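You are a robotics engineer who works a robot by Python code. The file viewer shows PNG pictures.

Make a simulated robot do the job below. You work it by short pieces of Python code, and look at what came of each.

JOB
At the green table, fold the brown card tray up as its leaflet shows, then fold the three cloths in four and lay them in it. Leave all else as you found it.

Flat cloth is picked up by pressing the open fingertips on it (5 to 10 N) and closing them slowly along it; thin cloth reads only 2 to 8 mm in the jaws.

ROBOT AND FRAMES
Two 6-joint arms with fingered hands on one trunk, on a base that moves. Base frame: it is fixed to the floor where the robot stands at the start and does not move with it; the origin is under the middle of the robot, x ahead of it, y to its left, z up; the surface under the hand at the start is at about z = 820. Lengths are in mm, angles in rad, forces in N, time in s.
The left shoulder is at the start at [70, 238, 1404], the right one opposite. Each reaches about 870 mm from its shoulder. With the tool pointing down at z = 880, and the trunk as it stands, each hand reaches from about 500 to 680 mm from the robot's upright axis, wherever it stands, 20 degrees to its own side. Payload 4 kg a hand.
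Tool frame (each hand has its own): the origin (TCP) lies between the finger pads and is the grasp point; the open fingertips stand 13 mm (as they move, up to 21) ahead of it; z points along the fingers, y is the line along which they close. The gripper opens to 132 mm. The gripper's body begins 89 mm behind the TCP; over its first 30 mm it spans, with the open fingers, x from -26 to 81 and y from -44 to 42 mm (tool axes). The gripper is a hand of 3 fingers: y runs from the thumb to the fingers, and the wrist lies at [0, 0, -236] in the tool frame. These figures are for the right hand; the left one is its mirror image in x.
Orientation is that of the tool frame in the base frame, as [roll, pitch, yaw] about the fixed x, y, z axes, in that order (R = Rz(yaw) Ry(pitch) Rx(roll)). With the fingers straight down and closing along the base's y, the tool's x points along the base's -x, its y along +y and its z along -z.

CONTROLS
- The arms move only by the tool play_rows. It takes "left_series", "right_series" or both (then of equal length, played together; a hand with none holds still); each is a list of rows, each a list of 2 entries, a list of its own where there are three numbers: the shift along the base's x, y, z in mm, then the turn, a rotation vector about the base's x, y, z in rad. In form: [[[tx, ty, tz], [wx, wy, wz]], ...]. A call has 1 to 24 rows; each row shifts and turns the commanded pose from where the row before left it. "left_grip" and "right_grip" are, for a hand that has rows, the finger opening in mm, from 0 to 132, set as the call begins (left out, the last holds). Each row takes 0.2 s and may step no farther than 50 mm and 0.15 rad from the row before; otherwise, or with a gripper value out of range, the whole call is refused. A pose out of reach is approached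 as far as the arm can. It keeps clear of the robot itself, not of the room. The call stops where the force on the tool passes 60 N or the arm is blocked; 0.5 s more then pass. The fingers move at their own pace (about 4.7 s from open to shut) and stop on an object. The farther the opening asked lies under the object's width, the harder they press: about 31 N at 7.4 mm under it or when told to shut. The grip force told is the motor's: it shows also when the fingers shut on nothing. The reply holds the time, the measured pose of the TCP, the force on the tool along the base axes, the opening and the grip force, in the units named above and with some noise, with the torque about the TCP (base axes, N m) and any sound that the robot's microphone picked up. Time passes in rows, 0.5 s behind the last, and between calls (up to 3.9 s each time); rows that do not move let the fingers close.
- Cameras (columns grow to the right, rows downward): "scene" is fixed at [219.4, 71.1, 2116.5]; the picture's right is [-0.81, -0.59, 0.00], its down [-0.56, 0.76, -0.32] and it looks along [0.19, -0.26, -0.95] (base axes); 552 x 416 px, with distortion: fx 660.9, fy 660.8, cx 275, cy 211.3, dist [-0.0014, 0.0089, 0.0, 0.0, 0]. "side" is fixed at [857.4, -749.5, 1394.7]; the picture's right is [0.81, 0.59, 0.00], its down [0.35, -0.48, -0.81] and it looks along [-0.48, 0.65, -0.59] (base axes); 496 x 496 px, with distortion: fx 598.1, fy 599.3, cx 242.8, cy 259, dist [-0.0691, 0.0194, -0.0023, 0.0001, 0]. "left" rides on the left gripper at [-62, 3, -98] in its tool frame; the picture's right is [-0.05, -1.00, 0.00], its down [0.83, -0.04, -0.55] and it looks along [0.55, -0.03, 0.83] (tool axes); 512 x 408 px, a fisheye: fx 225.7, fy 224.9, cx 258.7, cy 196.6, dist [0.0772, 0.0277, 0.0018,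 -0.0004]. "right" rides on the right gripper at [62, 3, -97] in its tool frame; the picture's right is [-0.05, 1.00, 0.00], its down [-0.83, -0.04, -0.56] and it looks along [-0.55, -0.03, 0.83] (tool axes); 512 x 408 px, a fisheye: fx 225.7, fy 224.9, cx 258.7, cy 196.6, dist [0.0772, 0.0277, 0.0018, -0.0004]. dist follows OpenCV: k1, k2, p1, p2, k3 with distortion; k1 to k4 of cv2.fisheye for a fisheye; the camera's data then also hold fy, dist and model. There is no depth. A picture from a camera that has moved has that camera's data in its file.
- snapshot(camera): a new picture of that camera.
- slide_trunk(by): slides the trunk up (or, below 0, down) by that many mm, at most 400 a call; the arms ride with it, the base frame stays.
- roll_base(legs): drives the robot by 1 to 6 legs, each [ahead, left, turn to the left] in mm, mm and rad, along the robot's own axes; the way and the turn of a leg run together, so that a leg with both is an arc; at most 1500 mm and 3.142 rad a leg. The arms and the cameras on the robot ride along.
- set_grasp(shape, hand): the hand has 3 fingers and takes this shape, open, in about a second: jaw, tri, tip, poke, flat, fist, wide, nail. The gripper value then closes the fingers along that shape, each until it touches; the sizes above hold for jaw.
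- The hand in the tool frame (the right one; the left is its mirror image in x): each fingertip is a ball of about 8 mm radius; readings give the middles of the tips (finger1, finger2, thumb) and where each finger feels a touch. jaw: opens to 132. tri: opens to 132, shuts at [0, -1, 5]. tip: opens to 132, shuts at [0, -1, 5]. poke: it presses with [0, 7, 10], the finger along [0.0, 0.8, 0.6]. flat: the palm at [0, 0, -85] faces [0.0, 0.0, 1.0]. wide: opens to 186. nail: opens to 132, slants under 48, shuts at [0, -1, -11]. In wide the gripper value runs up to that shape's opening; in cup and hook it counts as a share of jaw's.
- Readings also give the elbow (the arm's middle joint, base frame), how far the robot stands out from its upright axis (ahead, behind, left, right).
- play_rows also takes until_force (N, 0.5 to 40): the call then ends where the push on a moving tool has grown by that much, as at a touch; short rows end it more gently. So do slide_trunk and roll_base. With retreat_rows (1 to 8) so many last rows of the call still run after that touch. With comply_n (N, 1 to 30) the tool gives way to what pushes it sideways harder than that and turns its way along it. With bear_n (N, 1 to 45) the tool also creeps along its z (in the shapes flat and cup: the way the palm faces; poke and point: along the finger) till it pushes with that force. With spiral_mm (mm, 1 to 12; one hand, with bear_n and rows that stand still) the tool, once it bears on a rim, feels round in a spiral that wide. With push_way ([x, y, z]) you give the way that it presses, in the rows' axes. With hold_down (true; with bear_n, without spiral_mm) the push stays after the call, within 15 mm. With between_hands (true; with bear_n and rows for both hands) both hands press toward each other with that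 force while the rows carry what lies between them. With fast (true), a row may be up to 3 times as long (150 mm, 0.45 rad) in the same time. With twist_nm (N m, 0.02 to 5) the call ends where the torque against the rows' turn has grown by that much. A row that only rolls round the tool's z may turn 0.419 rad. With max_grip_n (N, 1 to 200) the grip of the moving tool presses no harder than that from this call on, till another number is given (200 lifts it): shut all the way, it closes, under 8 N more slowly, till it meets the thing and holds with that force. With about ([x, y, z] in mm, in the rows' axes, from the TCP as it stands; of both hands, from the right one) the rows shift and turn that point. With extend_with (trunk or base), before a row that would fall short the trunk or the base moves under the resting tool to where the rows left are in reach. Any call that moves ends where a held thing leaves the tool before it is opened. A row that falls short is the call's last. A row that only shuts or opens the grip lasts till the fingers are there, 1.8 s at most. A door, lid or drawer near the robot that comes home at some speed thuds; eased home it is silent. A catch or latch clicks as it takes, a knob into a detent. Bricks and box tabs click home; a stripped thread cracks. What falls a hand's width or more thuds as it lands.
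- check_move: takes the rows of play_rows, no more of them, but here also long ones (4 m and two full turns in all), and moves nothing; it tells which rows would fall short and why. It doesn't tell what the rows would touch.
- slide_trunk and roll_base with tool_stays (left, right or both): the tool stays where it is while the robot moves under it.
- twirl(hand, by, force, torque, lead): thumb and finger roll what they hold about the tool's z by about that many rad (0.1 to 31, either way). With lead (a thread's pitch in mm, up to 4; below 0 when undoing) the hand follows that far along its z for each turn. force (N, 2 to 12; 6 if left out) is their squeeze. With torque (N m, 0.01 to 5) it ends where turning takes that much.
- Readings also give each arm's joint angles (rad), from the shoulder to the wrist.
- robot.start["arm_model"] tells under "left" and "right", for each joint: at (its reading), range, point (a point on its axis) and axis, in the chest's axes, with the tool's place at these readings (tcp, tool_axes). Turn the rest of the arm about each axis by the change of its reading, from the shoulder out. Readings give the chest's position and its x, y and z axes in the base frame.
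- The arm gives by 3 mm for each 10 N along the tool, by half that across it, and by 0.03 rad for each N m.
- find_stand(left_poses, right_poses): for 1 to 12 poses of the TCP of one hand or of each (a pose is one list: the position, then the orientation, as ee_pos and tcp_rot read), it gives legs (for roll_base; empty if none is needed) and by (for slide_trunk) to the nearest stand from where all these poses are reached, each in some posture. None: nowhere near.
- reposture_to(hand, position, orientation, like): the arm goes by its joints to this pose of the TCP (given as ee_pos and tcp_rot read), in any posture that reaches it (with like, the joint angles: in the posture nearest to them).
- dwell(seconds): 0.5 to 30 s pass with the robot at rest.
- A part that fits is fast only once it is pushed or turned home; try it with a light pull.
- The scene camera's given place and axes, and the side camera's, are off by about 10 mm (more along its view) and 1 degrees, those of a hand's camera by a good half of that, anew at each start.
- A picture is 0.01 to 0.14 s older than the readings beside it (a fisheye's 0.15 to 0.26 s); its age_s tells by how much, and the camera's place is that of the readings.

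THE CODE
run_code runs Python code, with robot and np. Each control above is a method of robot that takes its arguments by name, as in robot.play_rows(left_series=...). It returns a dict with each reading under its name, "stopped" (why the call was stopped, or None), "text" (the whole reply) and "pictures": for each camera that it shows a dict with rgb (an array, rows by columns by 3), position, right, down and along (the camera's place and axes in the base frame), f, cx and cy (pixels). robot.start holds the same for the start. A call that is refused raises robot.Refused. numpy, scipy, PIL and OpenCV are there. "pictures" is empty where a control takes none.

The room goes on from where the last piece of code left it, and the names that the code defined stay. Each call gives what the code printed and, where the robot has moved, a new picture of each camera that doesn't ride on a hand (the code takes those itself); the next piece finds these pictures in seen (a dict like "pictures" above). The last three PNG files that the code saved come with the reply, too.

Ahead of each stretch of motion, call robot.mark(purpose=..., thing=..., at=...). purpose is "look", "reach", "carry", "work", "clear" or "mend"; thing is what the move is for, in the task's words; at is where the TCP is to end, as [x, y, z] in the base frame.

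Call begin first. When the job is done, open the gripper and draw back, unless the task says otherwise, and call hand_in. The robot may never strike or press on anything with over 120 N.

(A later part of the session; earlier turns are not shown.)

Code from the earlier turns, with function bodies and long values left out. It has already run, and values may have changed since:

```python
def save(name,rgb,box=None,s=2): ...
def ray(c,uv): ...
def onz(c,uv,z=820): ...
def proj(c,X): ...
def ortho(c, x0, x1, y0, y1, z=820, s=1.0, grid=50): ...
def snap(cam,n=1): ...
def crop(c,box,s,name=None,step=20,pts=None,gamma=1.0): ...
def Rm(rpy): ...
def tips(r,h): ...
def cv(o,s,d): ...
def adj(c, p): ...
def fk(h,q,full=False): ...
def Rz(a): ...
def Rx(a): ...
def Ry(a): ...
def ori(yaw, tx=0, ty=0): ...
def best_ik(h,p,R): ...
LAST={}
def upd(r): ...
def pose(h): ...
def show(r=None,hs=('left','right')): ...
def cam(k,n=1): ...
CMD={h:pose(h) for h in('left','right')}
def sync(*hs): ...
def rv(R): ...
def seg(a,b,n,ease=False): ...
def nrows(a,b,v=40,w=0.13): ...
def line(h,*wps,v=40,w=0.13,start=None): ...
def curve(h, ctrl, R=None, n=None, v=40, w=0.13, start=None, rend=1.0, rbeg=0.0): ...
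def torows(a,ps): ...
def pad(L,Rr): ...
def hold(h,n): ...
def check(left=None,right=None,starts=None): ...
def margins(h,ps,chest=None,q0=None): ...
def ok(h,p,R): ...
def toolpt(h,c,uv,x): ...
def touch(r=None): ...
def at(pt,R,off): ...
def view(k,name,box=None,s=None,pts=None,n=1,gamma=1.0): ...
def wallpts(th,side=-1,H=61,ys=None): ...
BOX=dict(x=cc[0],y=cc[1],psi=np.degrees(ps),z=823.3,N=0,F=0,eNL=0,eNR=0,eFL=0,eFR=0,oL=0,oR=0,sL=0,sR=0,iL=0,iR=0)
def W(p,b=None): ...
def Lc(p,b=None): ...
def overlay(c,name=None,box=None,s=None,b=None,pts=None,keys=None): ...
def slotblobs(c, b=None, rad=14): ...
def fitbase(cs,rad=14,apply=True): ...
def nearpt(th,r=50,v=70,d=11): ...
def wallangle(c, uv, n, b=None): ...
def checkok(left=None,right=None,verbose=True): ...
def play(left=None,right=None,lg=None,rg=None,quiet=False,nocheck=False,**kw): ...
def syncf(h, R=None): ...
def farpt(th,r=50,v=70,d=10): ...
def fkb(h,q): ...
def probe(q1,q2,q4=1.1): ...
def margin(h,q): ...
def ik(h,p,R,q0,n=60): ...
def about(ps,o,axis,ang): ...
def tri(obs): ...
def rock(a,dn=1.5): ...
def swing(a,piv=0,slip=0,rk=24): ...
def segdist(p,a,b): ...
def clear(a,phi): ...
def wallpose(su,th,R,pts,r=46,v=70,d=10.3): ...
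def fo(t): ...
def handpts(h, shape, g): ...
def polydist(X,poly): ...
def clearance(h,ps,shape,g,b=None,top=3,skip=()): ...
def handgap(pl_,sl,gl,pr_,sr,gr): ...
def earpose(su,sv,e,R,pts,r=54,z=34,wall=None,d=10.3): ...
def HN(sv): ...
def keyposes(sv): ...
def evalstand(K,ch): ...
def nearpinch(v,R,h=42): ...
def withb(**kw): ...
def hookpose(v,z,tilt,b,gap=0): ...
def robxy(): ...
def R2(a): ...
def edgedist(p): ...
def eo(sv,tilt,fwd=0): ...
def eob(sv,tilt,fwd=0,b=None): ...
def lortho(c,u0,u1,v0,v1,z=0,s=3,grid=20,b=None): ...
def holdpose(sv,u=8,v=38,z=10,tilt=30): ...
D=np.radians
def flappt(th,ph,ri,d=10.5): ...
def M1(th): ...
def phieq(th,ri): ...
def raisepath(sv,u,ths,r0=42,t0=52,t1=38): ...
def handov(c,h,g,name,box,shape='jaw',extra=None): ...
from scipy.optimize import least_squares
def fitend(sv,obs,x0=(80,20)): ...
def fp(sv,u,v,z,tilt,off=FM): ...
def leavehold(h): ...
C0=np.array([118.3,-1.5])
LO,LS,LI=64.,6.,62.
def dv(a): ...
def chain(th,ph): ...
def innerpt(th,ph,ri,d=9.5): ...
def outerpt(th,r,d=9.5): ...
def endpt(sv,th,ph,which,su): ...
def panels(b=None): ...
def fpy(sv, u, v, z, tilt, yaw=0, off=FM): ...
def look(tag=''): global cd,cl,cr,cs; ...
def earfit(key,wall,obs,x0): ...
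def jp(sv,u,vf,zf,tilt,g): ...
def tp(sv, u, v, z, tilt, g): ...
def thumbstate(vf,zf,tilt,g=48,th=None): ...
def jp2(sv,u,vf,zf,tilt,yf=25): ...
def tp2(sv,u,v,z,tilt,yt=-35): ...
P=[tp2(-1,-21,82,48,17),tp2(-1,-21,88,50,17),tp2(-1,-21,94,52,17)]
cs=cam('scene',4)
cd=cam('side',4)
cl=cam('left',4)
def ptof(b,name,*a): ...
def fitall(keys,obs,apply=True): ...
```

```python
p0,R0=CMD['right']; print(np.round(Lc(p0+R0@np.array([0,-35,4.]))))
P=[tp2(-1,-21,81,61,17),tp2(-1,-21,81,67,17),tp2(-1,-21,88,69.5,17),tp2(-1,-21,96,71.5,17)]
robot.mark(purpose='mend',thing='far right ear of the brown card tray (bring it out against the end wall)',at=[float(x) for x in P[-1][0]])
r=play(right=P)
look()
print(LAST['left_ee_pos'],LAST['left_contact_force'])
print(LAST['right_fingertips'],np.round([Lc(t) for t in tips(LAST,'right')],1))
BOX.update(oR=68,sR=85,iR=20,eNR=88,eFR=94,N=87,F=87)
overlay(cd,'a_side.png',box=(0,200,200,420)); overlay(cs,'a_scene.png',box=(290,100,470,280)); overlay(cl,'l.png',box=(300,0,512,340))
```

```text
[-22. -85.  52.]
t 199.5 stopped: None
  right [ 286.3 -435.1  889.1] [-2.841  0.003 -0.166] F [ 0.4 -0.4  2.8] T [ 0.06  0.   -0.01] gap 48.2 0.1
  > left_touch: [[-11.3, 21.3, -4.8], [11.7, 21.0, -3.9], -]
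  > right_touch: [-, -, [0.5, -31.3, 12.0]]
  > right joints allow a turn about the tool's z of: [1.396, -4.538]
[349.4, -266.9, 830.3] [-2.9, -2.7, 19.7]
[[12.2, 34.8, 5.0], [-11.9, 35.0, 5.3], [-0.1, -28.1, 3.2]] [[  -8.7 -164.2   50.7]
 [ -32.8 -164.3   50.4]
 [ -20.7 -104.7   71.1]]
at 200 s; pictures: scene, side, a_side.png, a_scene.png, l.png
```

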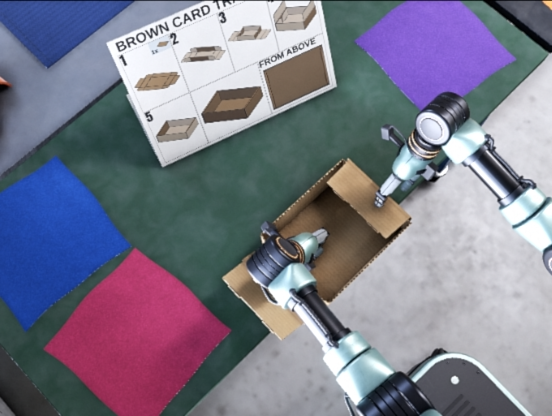

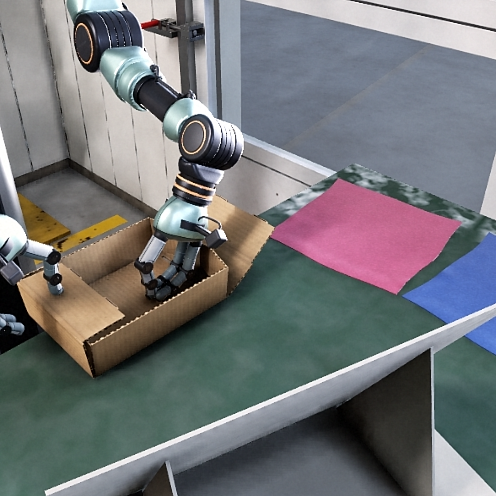

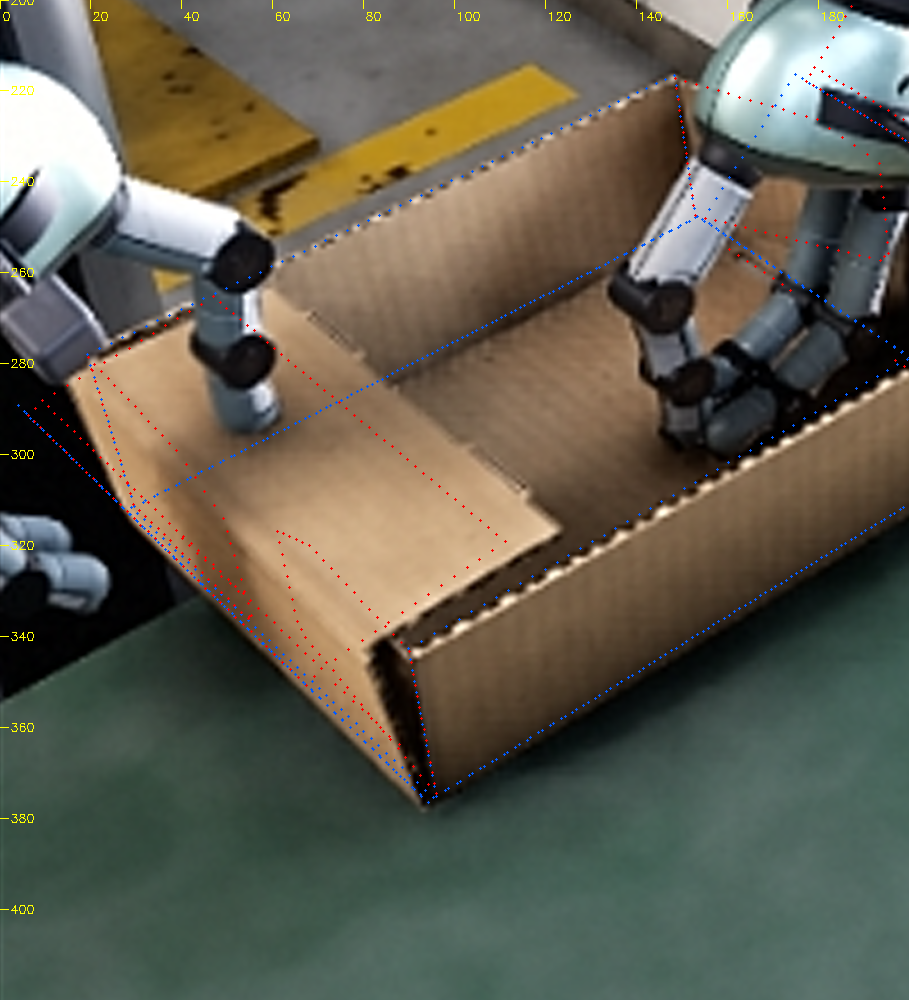

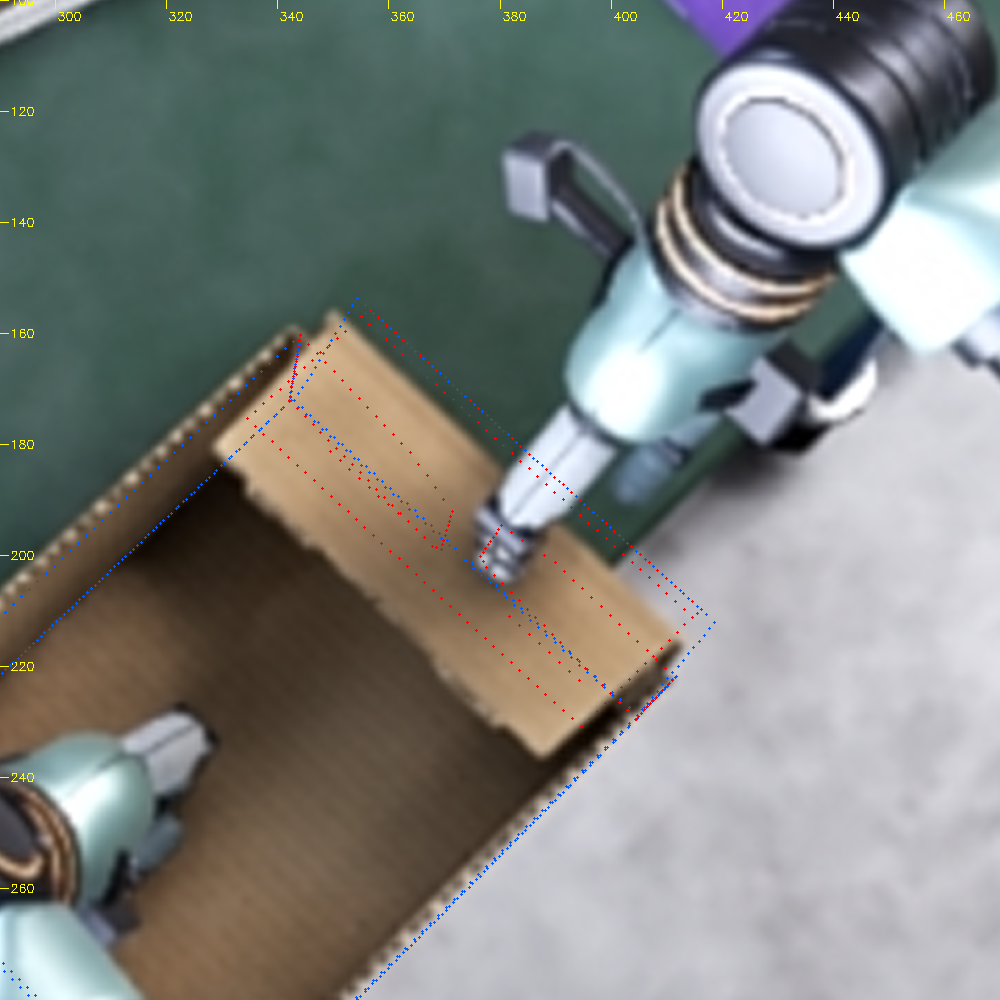

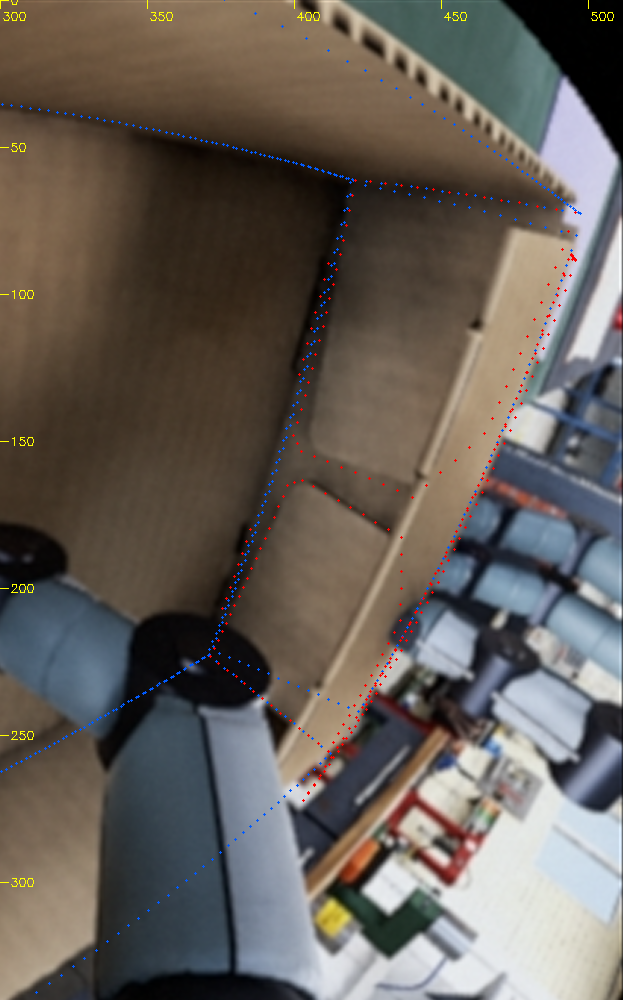

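```python
P=[tp2(-1,-20,85,66,17),tp2(-1,-19,75,60,16),tp2(-1,-18,73,51,15),tp2(-1,-17,75,43,14)]
print(margins('right',P)[0])
robot.mark(purpose='work',thing='right inner wall of the brown card tray (fold over)',at=[float(x) for x in P[-1][0]])
r=play(right=P)
look()
print(LAST['left_ee_pos'],LAST['left_contact_force'])
print(LAST['right_fingertips'],np.round([Lc(t) for t in tips(LAST,'right')],1))
BOX.update(oR=87,sR=85,iR=43,eNR=89,eFR=89,N=90,F=90)
overlay(cd,'a_side.png',box=(0,200,200,420)); overlay(cs,'a_scene.png',box=(290,100,470,280)); overlay(cl,'l.png',box=(300,0,512,340))
```

```text
[0.11, 0.09, 0.08, 0.08]
t 201.4 stopped: None
  right [ 293.4 -414.3  862.9] [-2.894  0.003 -0.162] F [0.  0.3 4.7] T [0.11 0.   0.01] gap 54.5 0.0
  > left_touch: [[-10.8, 20.7, -4.4], [12.5, 21.2, -4.1], -]
  > right_touch: [-, -, [-0.1, -31.8, 9.1]]
  > right joints allow a turn about the tool's z of: [1.396, -4.538]
[349.4, -266.8, 830.2] [-2.5, -3.8, 19.4]
[[12.2, 34.8, 5.0], [-11.9, 35.0, 5.3], [0.5, -37.0, 4.4]] [[  -4.9 -143.3   26.2]
 [ -29.  -143.4   25.9]
 [ -16.6  -73.8   44.4]]
at 201 s; pictures: scene, side, a_side.png, a_scene.png, l.png
```

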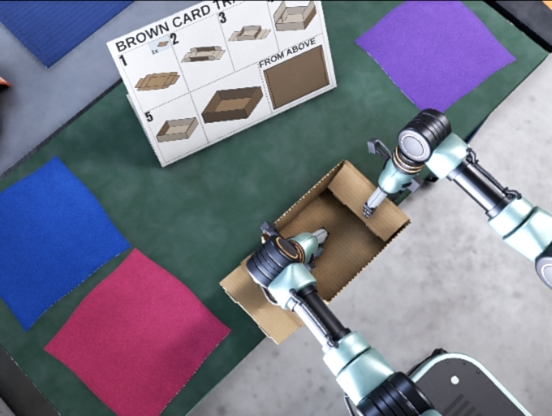

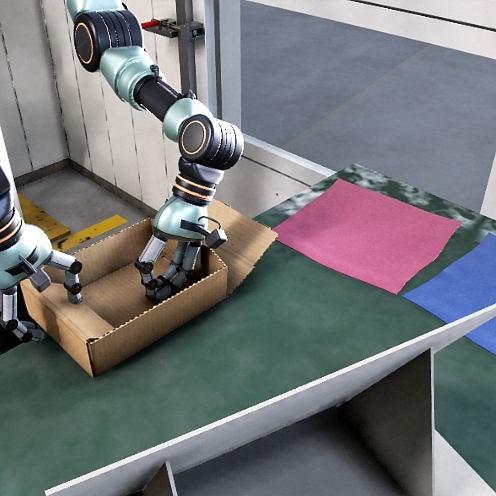

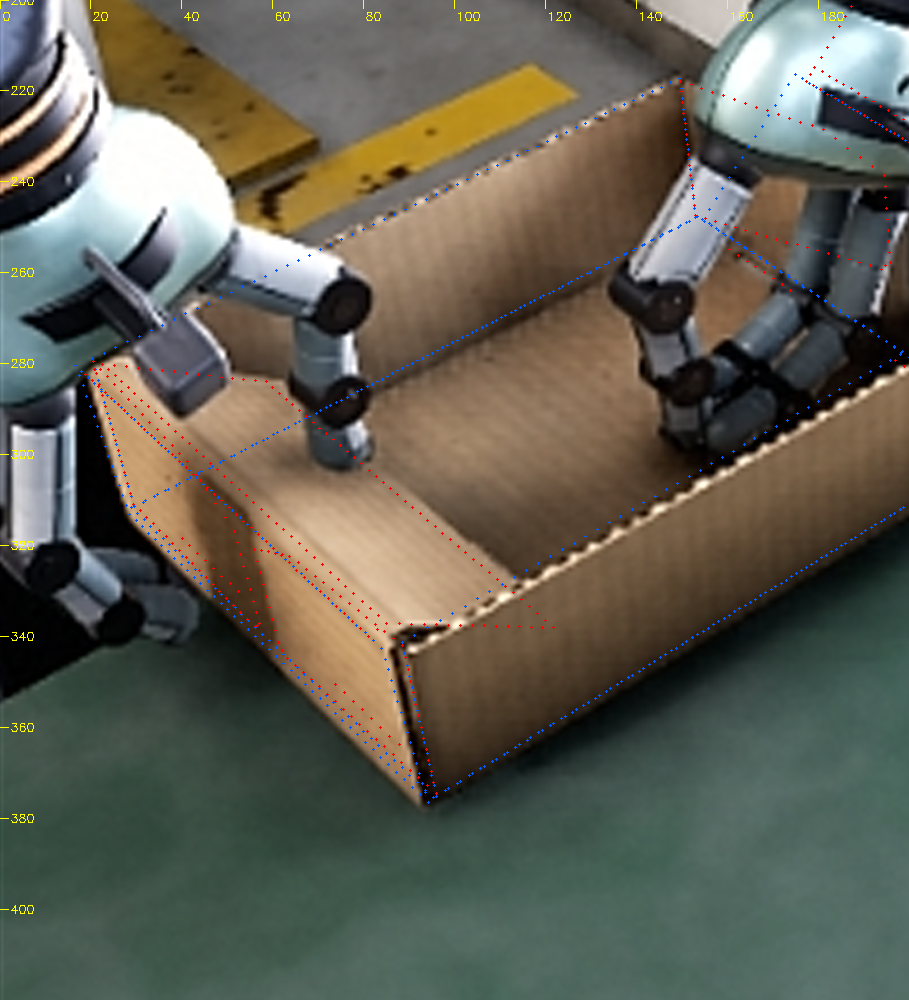

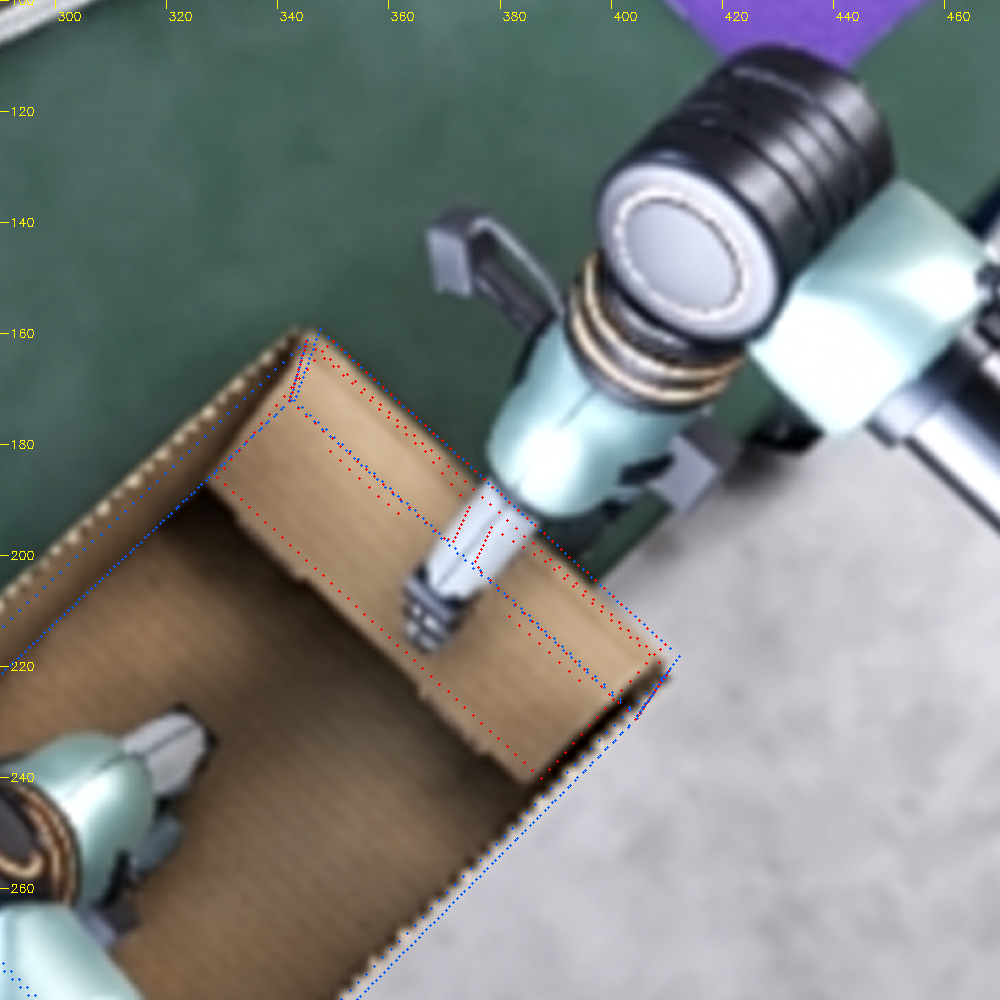

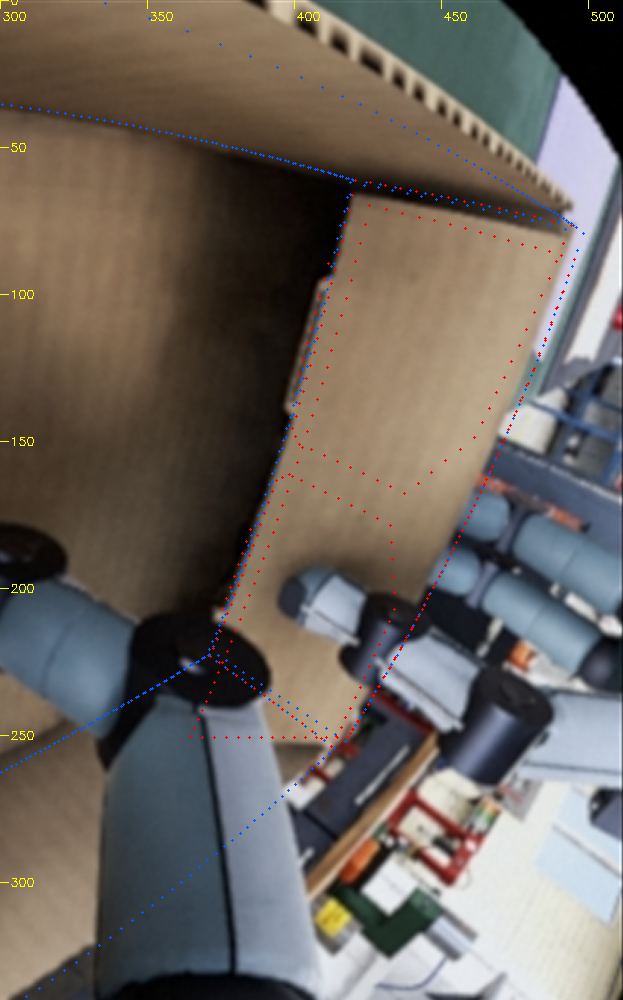

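```python
def tc(sv,u,v,z,tilt): return (W([u,sv*v,z]),eo(sv,tilt))
print(Lc(CMD['right'][0]))
P=[tc(-1,-15,111,36,11),tc(-1,-13,112,32,8)]
print(margins('right',P)[0])
r=play(right=P,quiet=True)
P=[tc(-1,-13,112,30,8),tc(-1,-13,112,28,8),tc(-1,-13,112,26.5,8),tc(-1,-13,112,25.5,8)]; P+=[P[-1]]*5
r=play(right=P,rg=0,max_grip_n=22)
print([l for l in r['text'].split('\n') if 'sound' in l or 'heard' in l or 'click' in l])
look()
print(LAST['left_ee_pos'],LAST['left_contact_force'])
print(LAST['right_fingertips'],np.round([Lc(t) for t in tips(LAST,'right')],1))
BOX.update(oR=90,sR=90,iR=90,eNR=90,eFR=90,N=90,F=90)
overlay(cd,'a_side.png',box=(0,200,200,420)); overlay(cs,'a_scene.png',box=(290,100,470,280)); crop(cl,(340,40,512,300),4,'l.png',step=10,gamma=0.6)
```

```text
[ -17.    -109.928   38.414]
[0.06, 0.04]
t 204.6 stopped: None
  right [ 296.3 -421.3  846.2] [-3.012  0.004 -0.161] F [-0.4 -5.3  0.3] T [-0.03  0.05  0.02] gap 23.9 22.2
  > left_touch: [[-9.0, 1.4, 5.0], [12.5, 20.6, -4.9], -]
  > right_touch: [[12.0, 3.3, 4.5], [-10.2, 3.4, 4.9], [0.3, -20.4, 3.9]]
  > right joints allow a turn about the tool's z of: [1.396, -4.538]
[]
[349.8, -266.3, 830.2] [-2.2, -0.1, 20.9]
[[11.5, 8.7, 4.5], [-11.9, 8.2, 4.1], [-0.9, -26.4, 2.0]] [[  -1.6 -125.2   17.3]
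 [ -25.  -124.8   17.8]
 [ -14.1  -90.8   24.3]]
at 205 s; pictures: scene, side, a_side.png, a_scene.png, l.png
```

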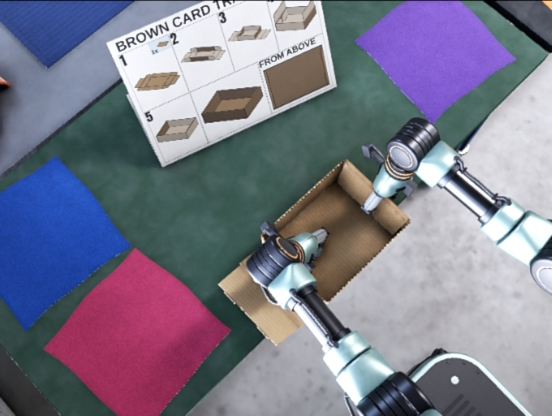

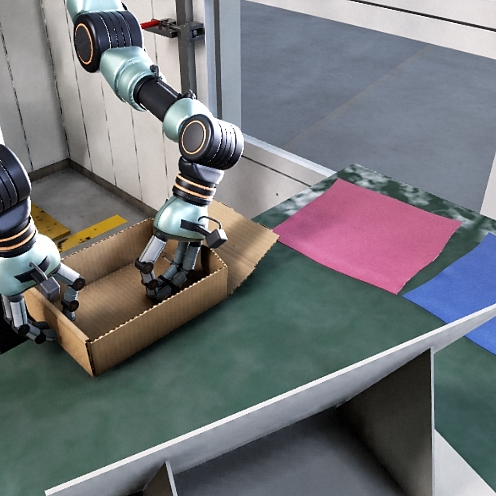

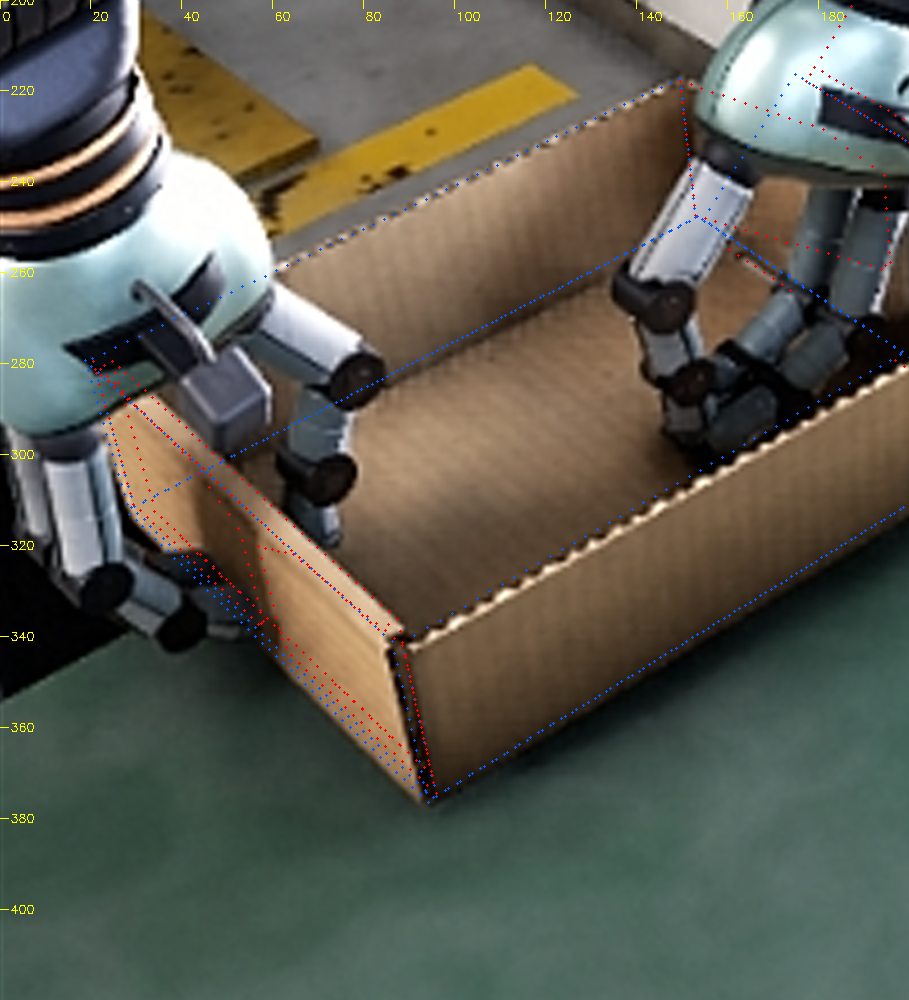

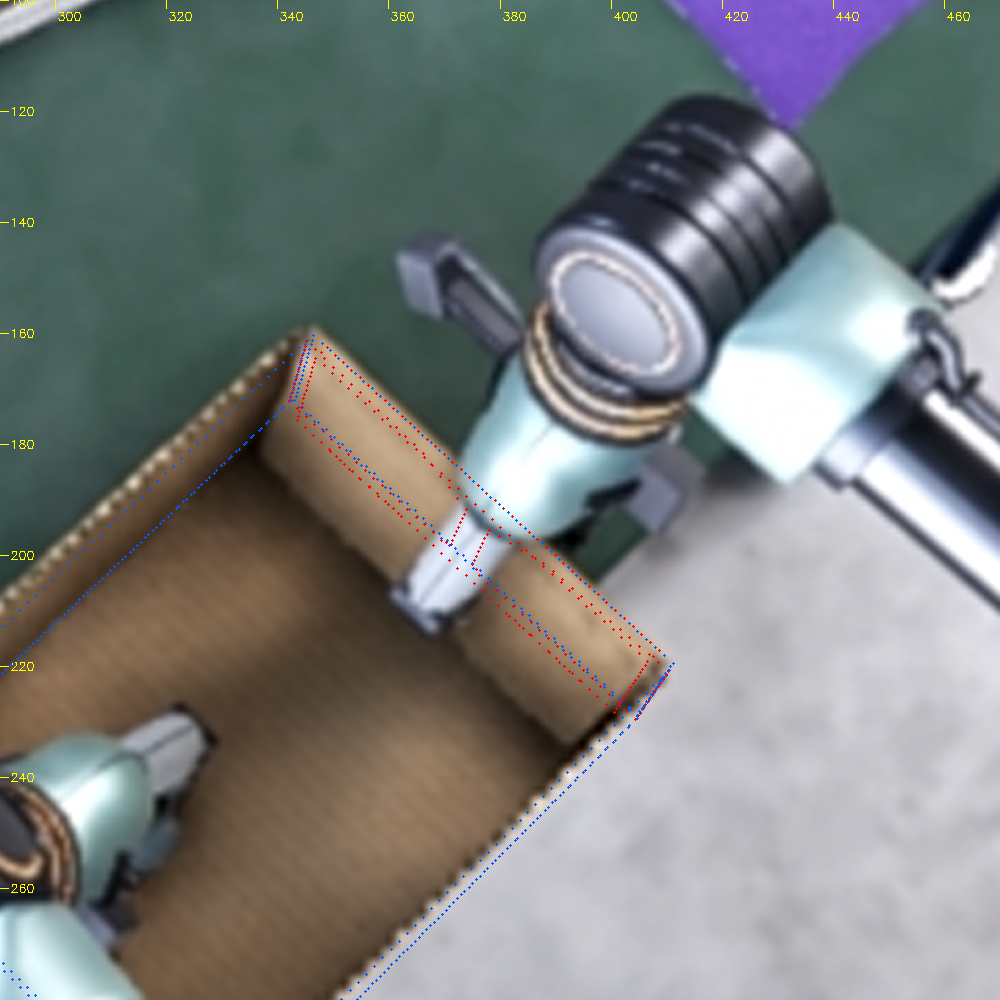

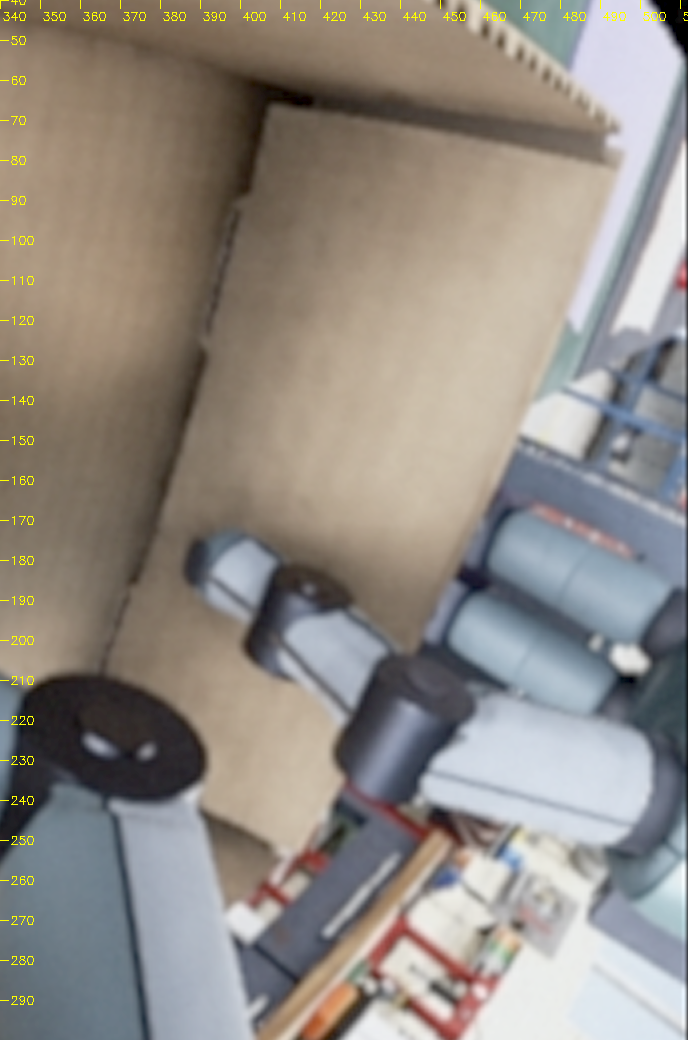

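```python
P=[tc(-1,-13,112,26,11),tc(-1,-13,112,26.5,14)]; P+=[P[-1]]*4
r=play(right=P,rg=0,max_grip_n=200)
def sounds(r): return [l for l in r['text'].split('\n') if any(w in l.lower() for w in ('sound','heard','click','thud','crack'))]
print(sounds(r))
look()
print(LAST['left_ee_pos'],LAST['left_contact_force'])
print(LAST['right_fingertips'],np.round([Lc(t) for t in tips(LAST,'right')],1))
overlay(cd,'a_side.png',box=(0,200,200,420)); overlay(cs,'a_scene.png',box=(290,100,470,280)); crop(cl,(340,40,512,300),4,'l.png',step=10,gamma=0.6)
```

```text
t 206.2 stopped: None
  right [ 295.8 -418.9  845.1] [-2.911  0.009 -0.164] F [-1.1 -3.2 -2.7] T [-0.22  0.08  0.02] gap 12.0 31.0
  > left_touch: [[-8.8, 1.7, 5.9], [11.9, 21.5, -3.2], -]
  > right_touch: [[11.5, -4.3, 3.6], [-11.3, -4.3, 5.4], [-0.1, -14.4, 1.3]]
  > right joints allow a turn about the tool's z of: [1.396, -4.538]
[]
[351.9, -263.2, 830.9] [0.6, 1.2, 18.7]
[[12.8, 0.9, 3.0], [-11.9, 0.7, 4.1], [0.5, -20.8, 1.5]] [[  -1.2 -115.1   18.6]
 [ -25.9 -114.7   17.8]
 [ -13.4  -94.3   25.1]]
at 206 s; pictures: scene, side, a_side.png, a_scene.png, l.png
```

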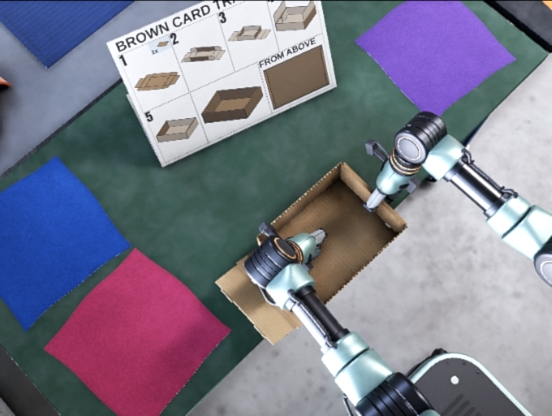

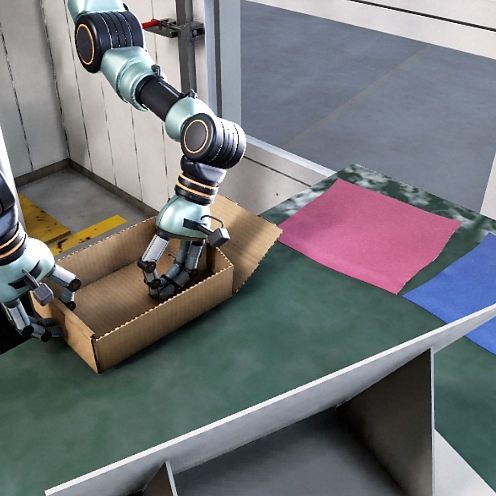

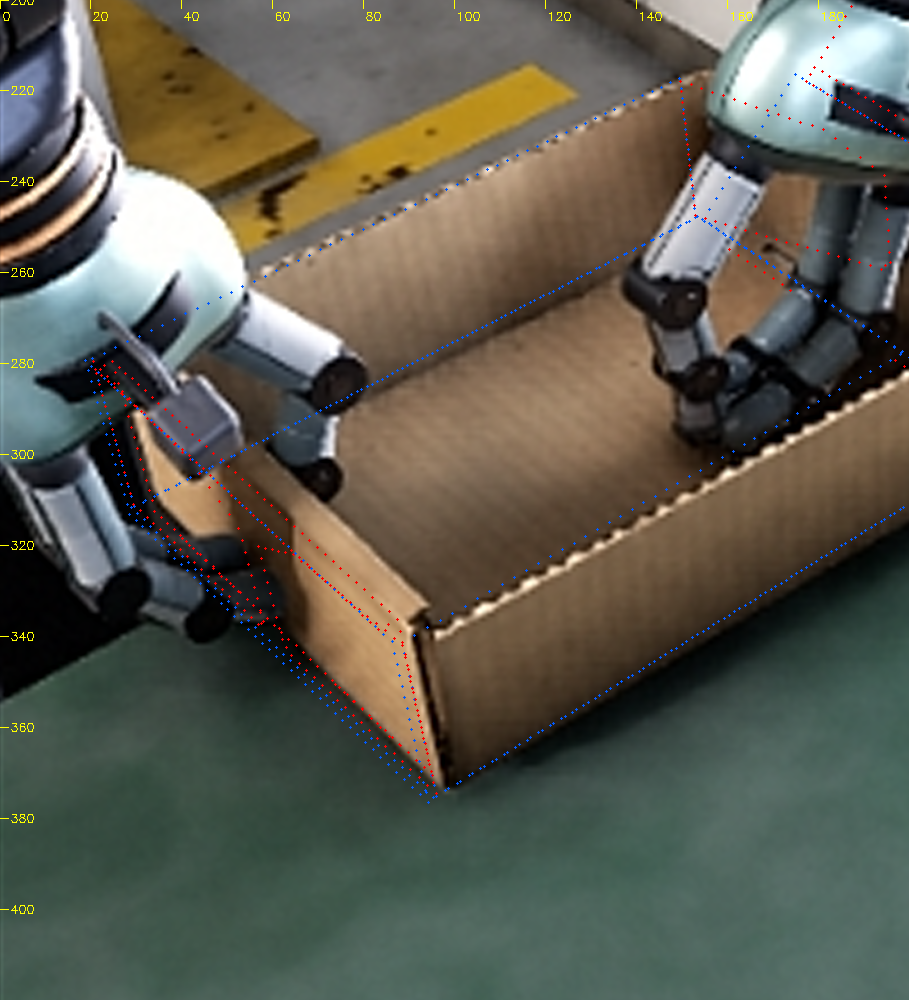

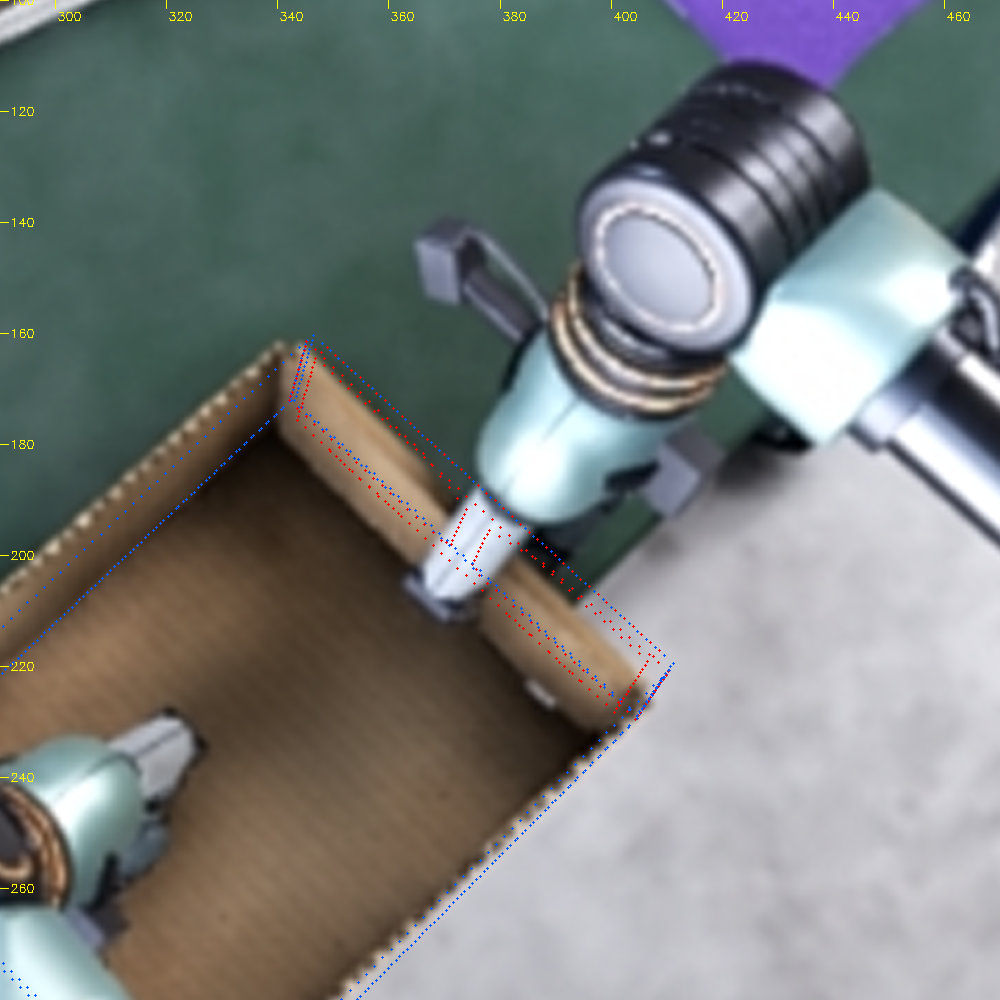

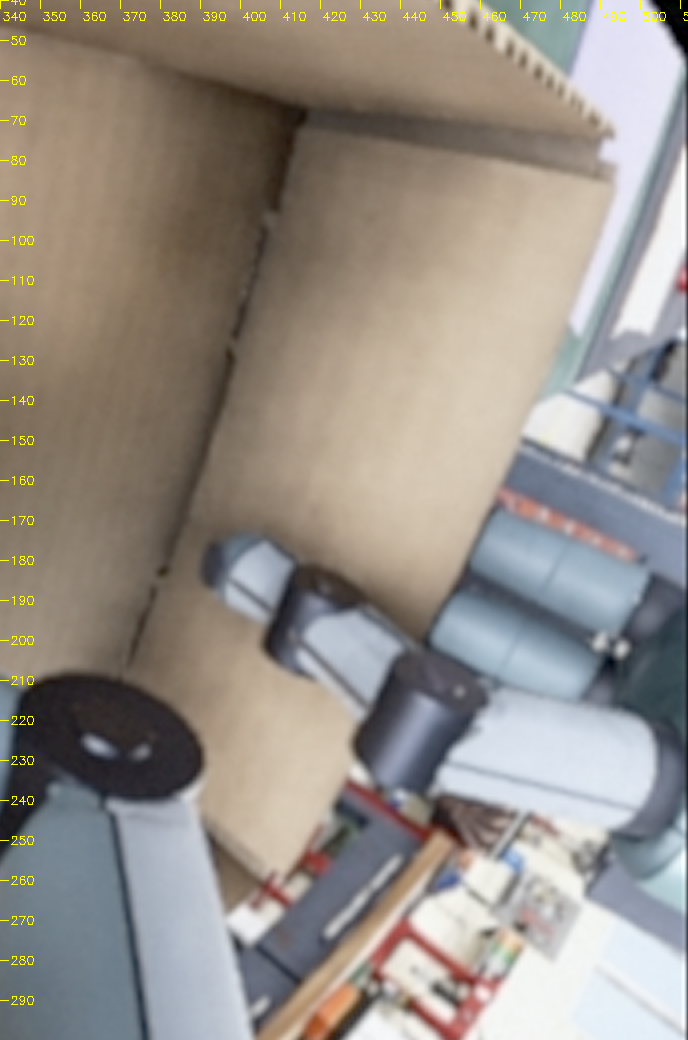

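```python
p0,R0=CMD['right']
fb=p0+R0@np.array([0,0.8,3.5]); print(Lc(fb))
P=[at(fb-[0,0,dz],eo(-1,t),np.array([0,0.8,3.5])) for dz,t in ((1,10),(2.5,7),(4,5.5))]
print(margins('right',P)[0])
robot.mark(purpose='work',thing='tabs of the right inner wall (press into their slots)',at=[float(x) for x in P[-1][0]])
r=play(right=P+[P[-1]])
print(sounds(r))
look()
print(LAST['left_ee_pos'],LAST['left_contact_force'])
print(LAST['right_fingertips'],np.round([Lc(t) for t in tips(LAST,'right')],1))
crop(cd,(0,240,160,400),6,'a_side.png'); crop(cs,(310,140,430,260),7,'a_scene.png'); crop(cl,(340,40,512,300),4,'l.png',step=10,gamma=0.6)
```

```text
[ -13.   -111.93   22.91]
[0.05, 0.03, 0.02]
t 207.3 stopped: None
  right [ 296.3 -418.5  845.6] [-3.053  0.002 -0.164] F [-3.2 -3.8  3.3] T [0.   0.07 0.04] gap 11.5 31.0
  > left_touch: [[-9.4, 1.9, 5.5], [12.2, 22.2, -4.0], -]
  > right_touch: [[11.3, -4.0, 4.7], [-10.0, -4.1, 4.6], [0.4, -14.5, 0.6]]
  > right joints allow a turn about the tool's z of: [1.222, -4.538]
[]
[351.7, -263.3, 830.9] [2.5, 1.5, 19.6]
[[12.8, 0.9, 3.0], [-11.7, -0.3, 3.8], [0.5, -20.8, 1.5]] [[  -0.8 -115.1   19.2]
 [ -25.3 -113.8   18.6]
 [ -13.   -93.6   22.6]]
at 207 s; pictures: scene, side, a_side.png, a_scene.png, l.png
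```

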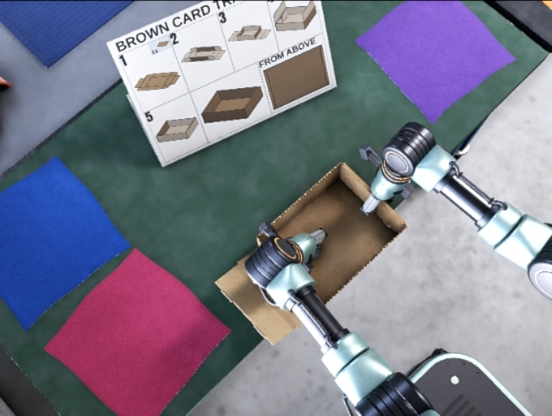

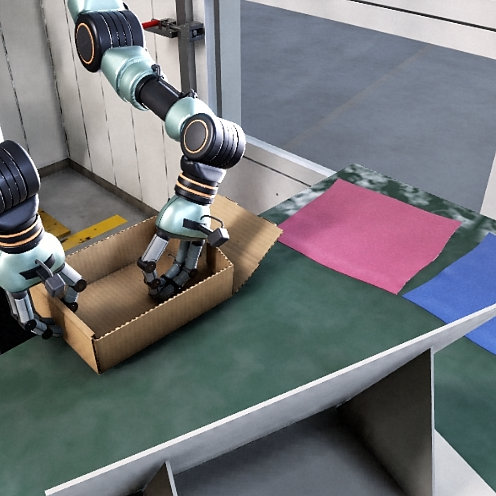

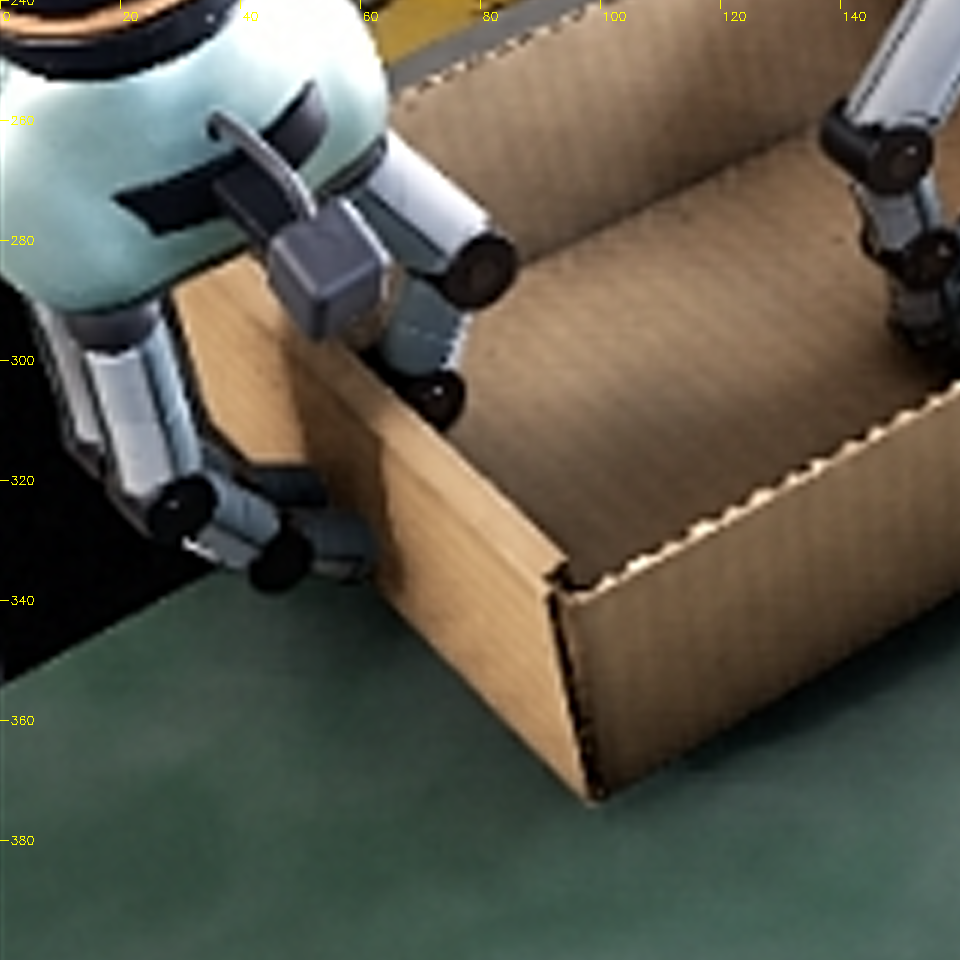

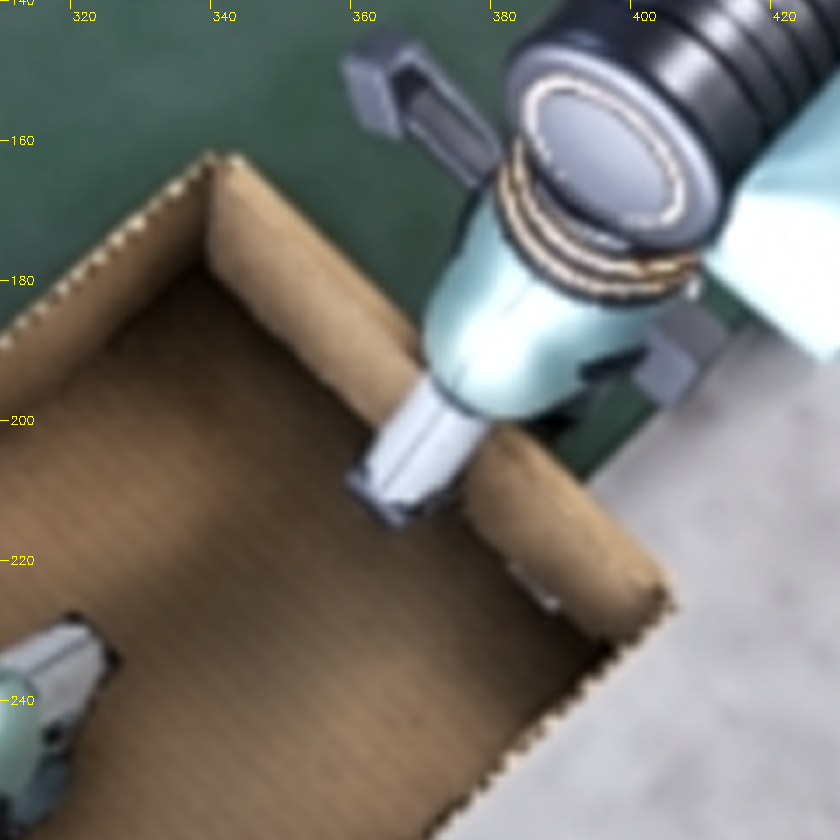

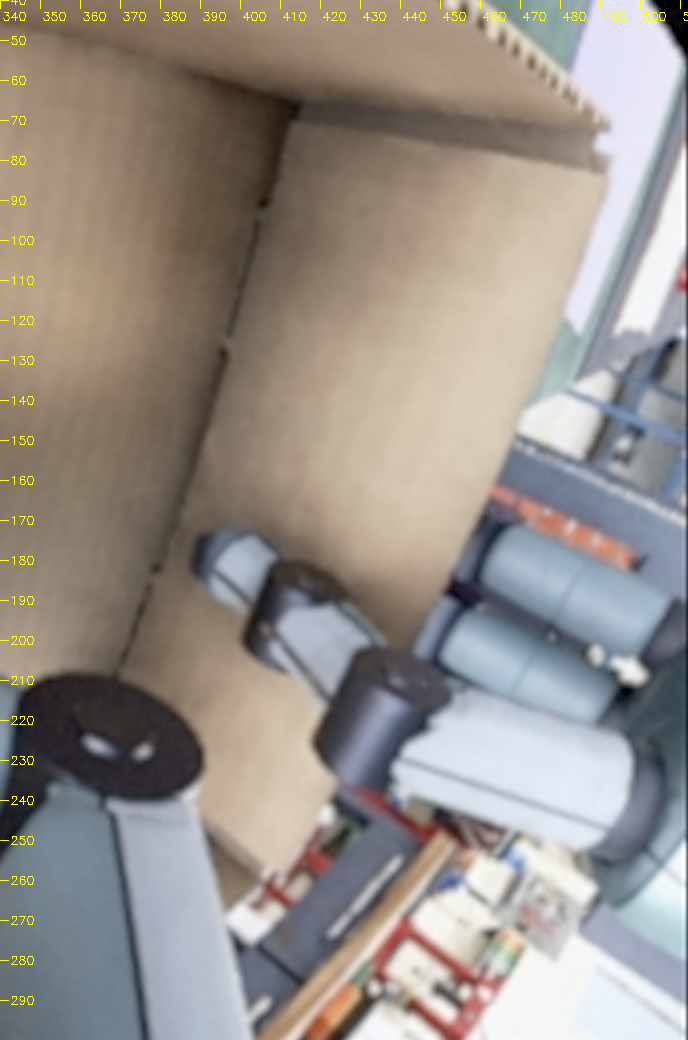

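```python
r=play(right=hold('right',5),bear_n=22,push_way=[0,0,-1])
print(sounds(r))
look()
print(LAST['left_ee_pos'],LAST['left_contact_force'])
print(LAST['right_fingertips'],np.round([Lc(t) for t in tips(LAST,'right')],1))
crop(cd,(0,240,160,400),6,'a_side.png'); crop(cs,(310,140,430,260),7,'a_scene.png'); crop(cl,(340,40,512,300),4,'l.png',step=10,gamma=0.6)
```

```text
t 208.5 stopped: None
  right [ 296.6 -418.7  843.7] [-3.047 -0.003 -0.161] F [-9.  -5.3 23. ] T [0.13 0.09 0.1 ] gap 13.0 31.2
  > left_touch: [[-8.1, 1.3, 5.8], [11.6, 21.1, -3.9], -]
  > right_touch: [[12.0, -3.6, 2.0], [-11.6, -5.3, 3.6], [-0.4, -13.9, 1.2]]
  > right joints allow a turn about the tool's z of: [1.222, -4.538]
[]
[351.7, -262.7, 830.7] [6.5, 0.5, 19.2]
[[12.8, 0.9, 3.0], [-11.7, -0.3, 3.8], [-0.2, -20.3, 1.1]] [[  -0.4 -115.2   17.4]
 [ -24.9 -114.    16.6]
 [ -13.5  -94.3   21.2]]
at 209 s; pictures: scene, side, a_side.png, a_scene.png, l.png
```

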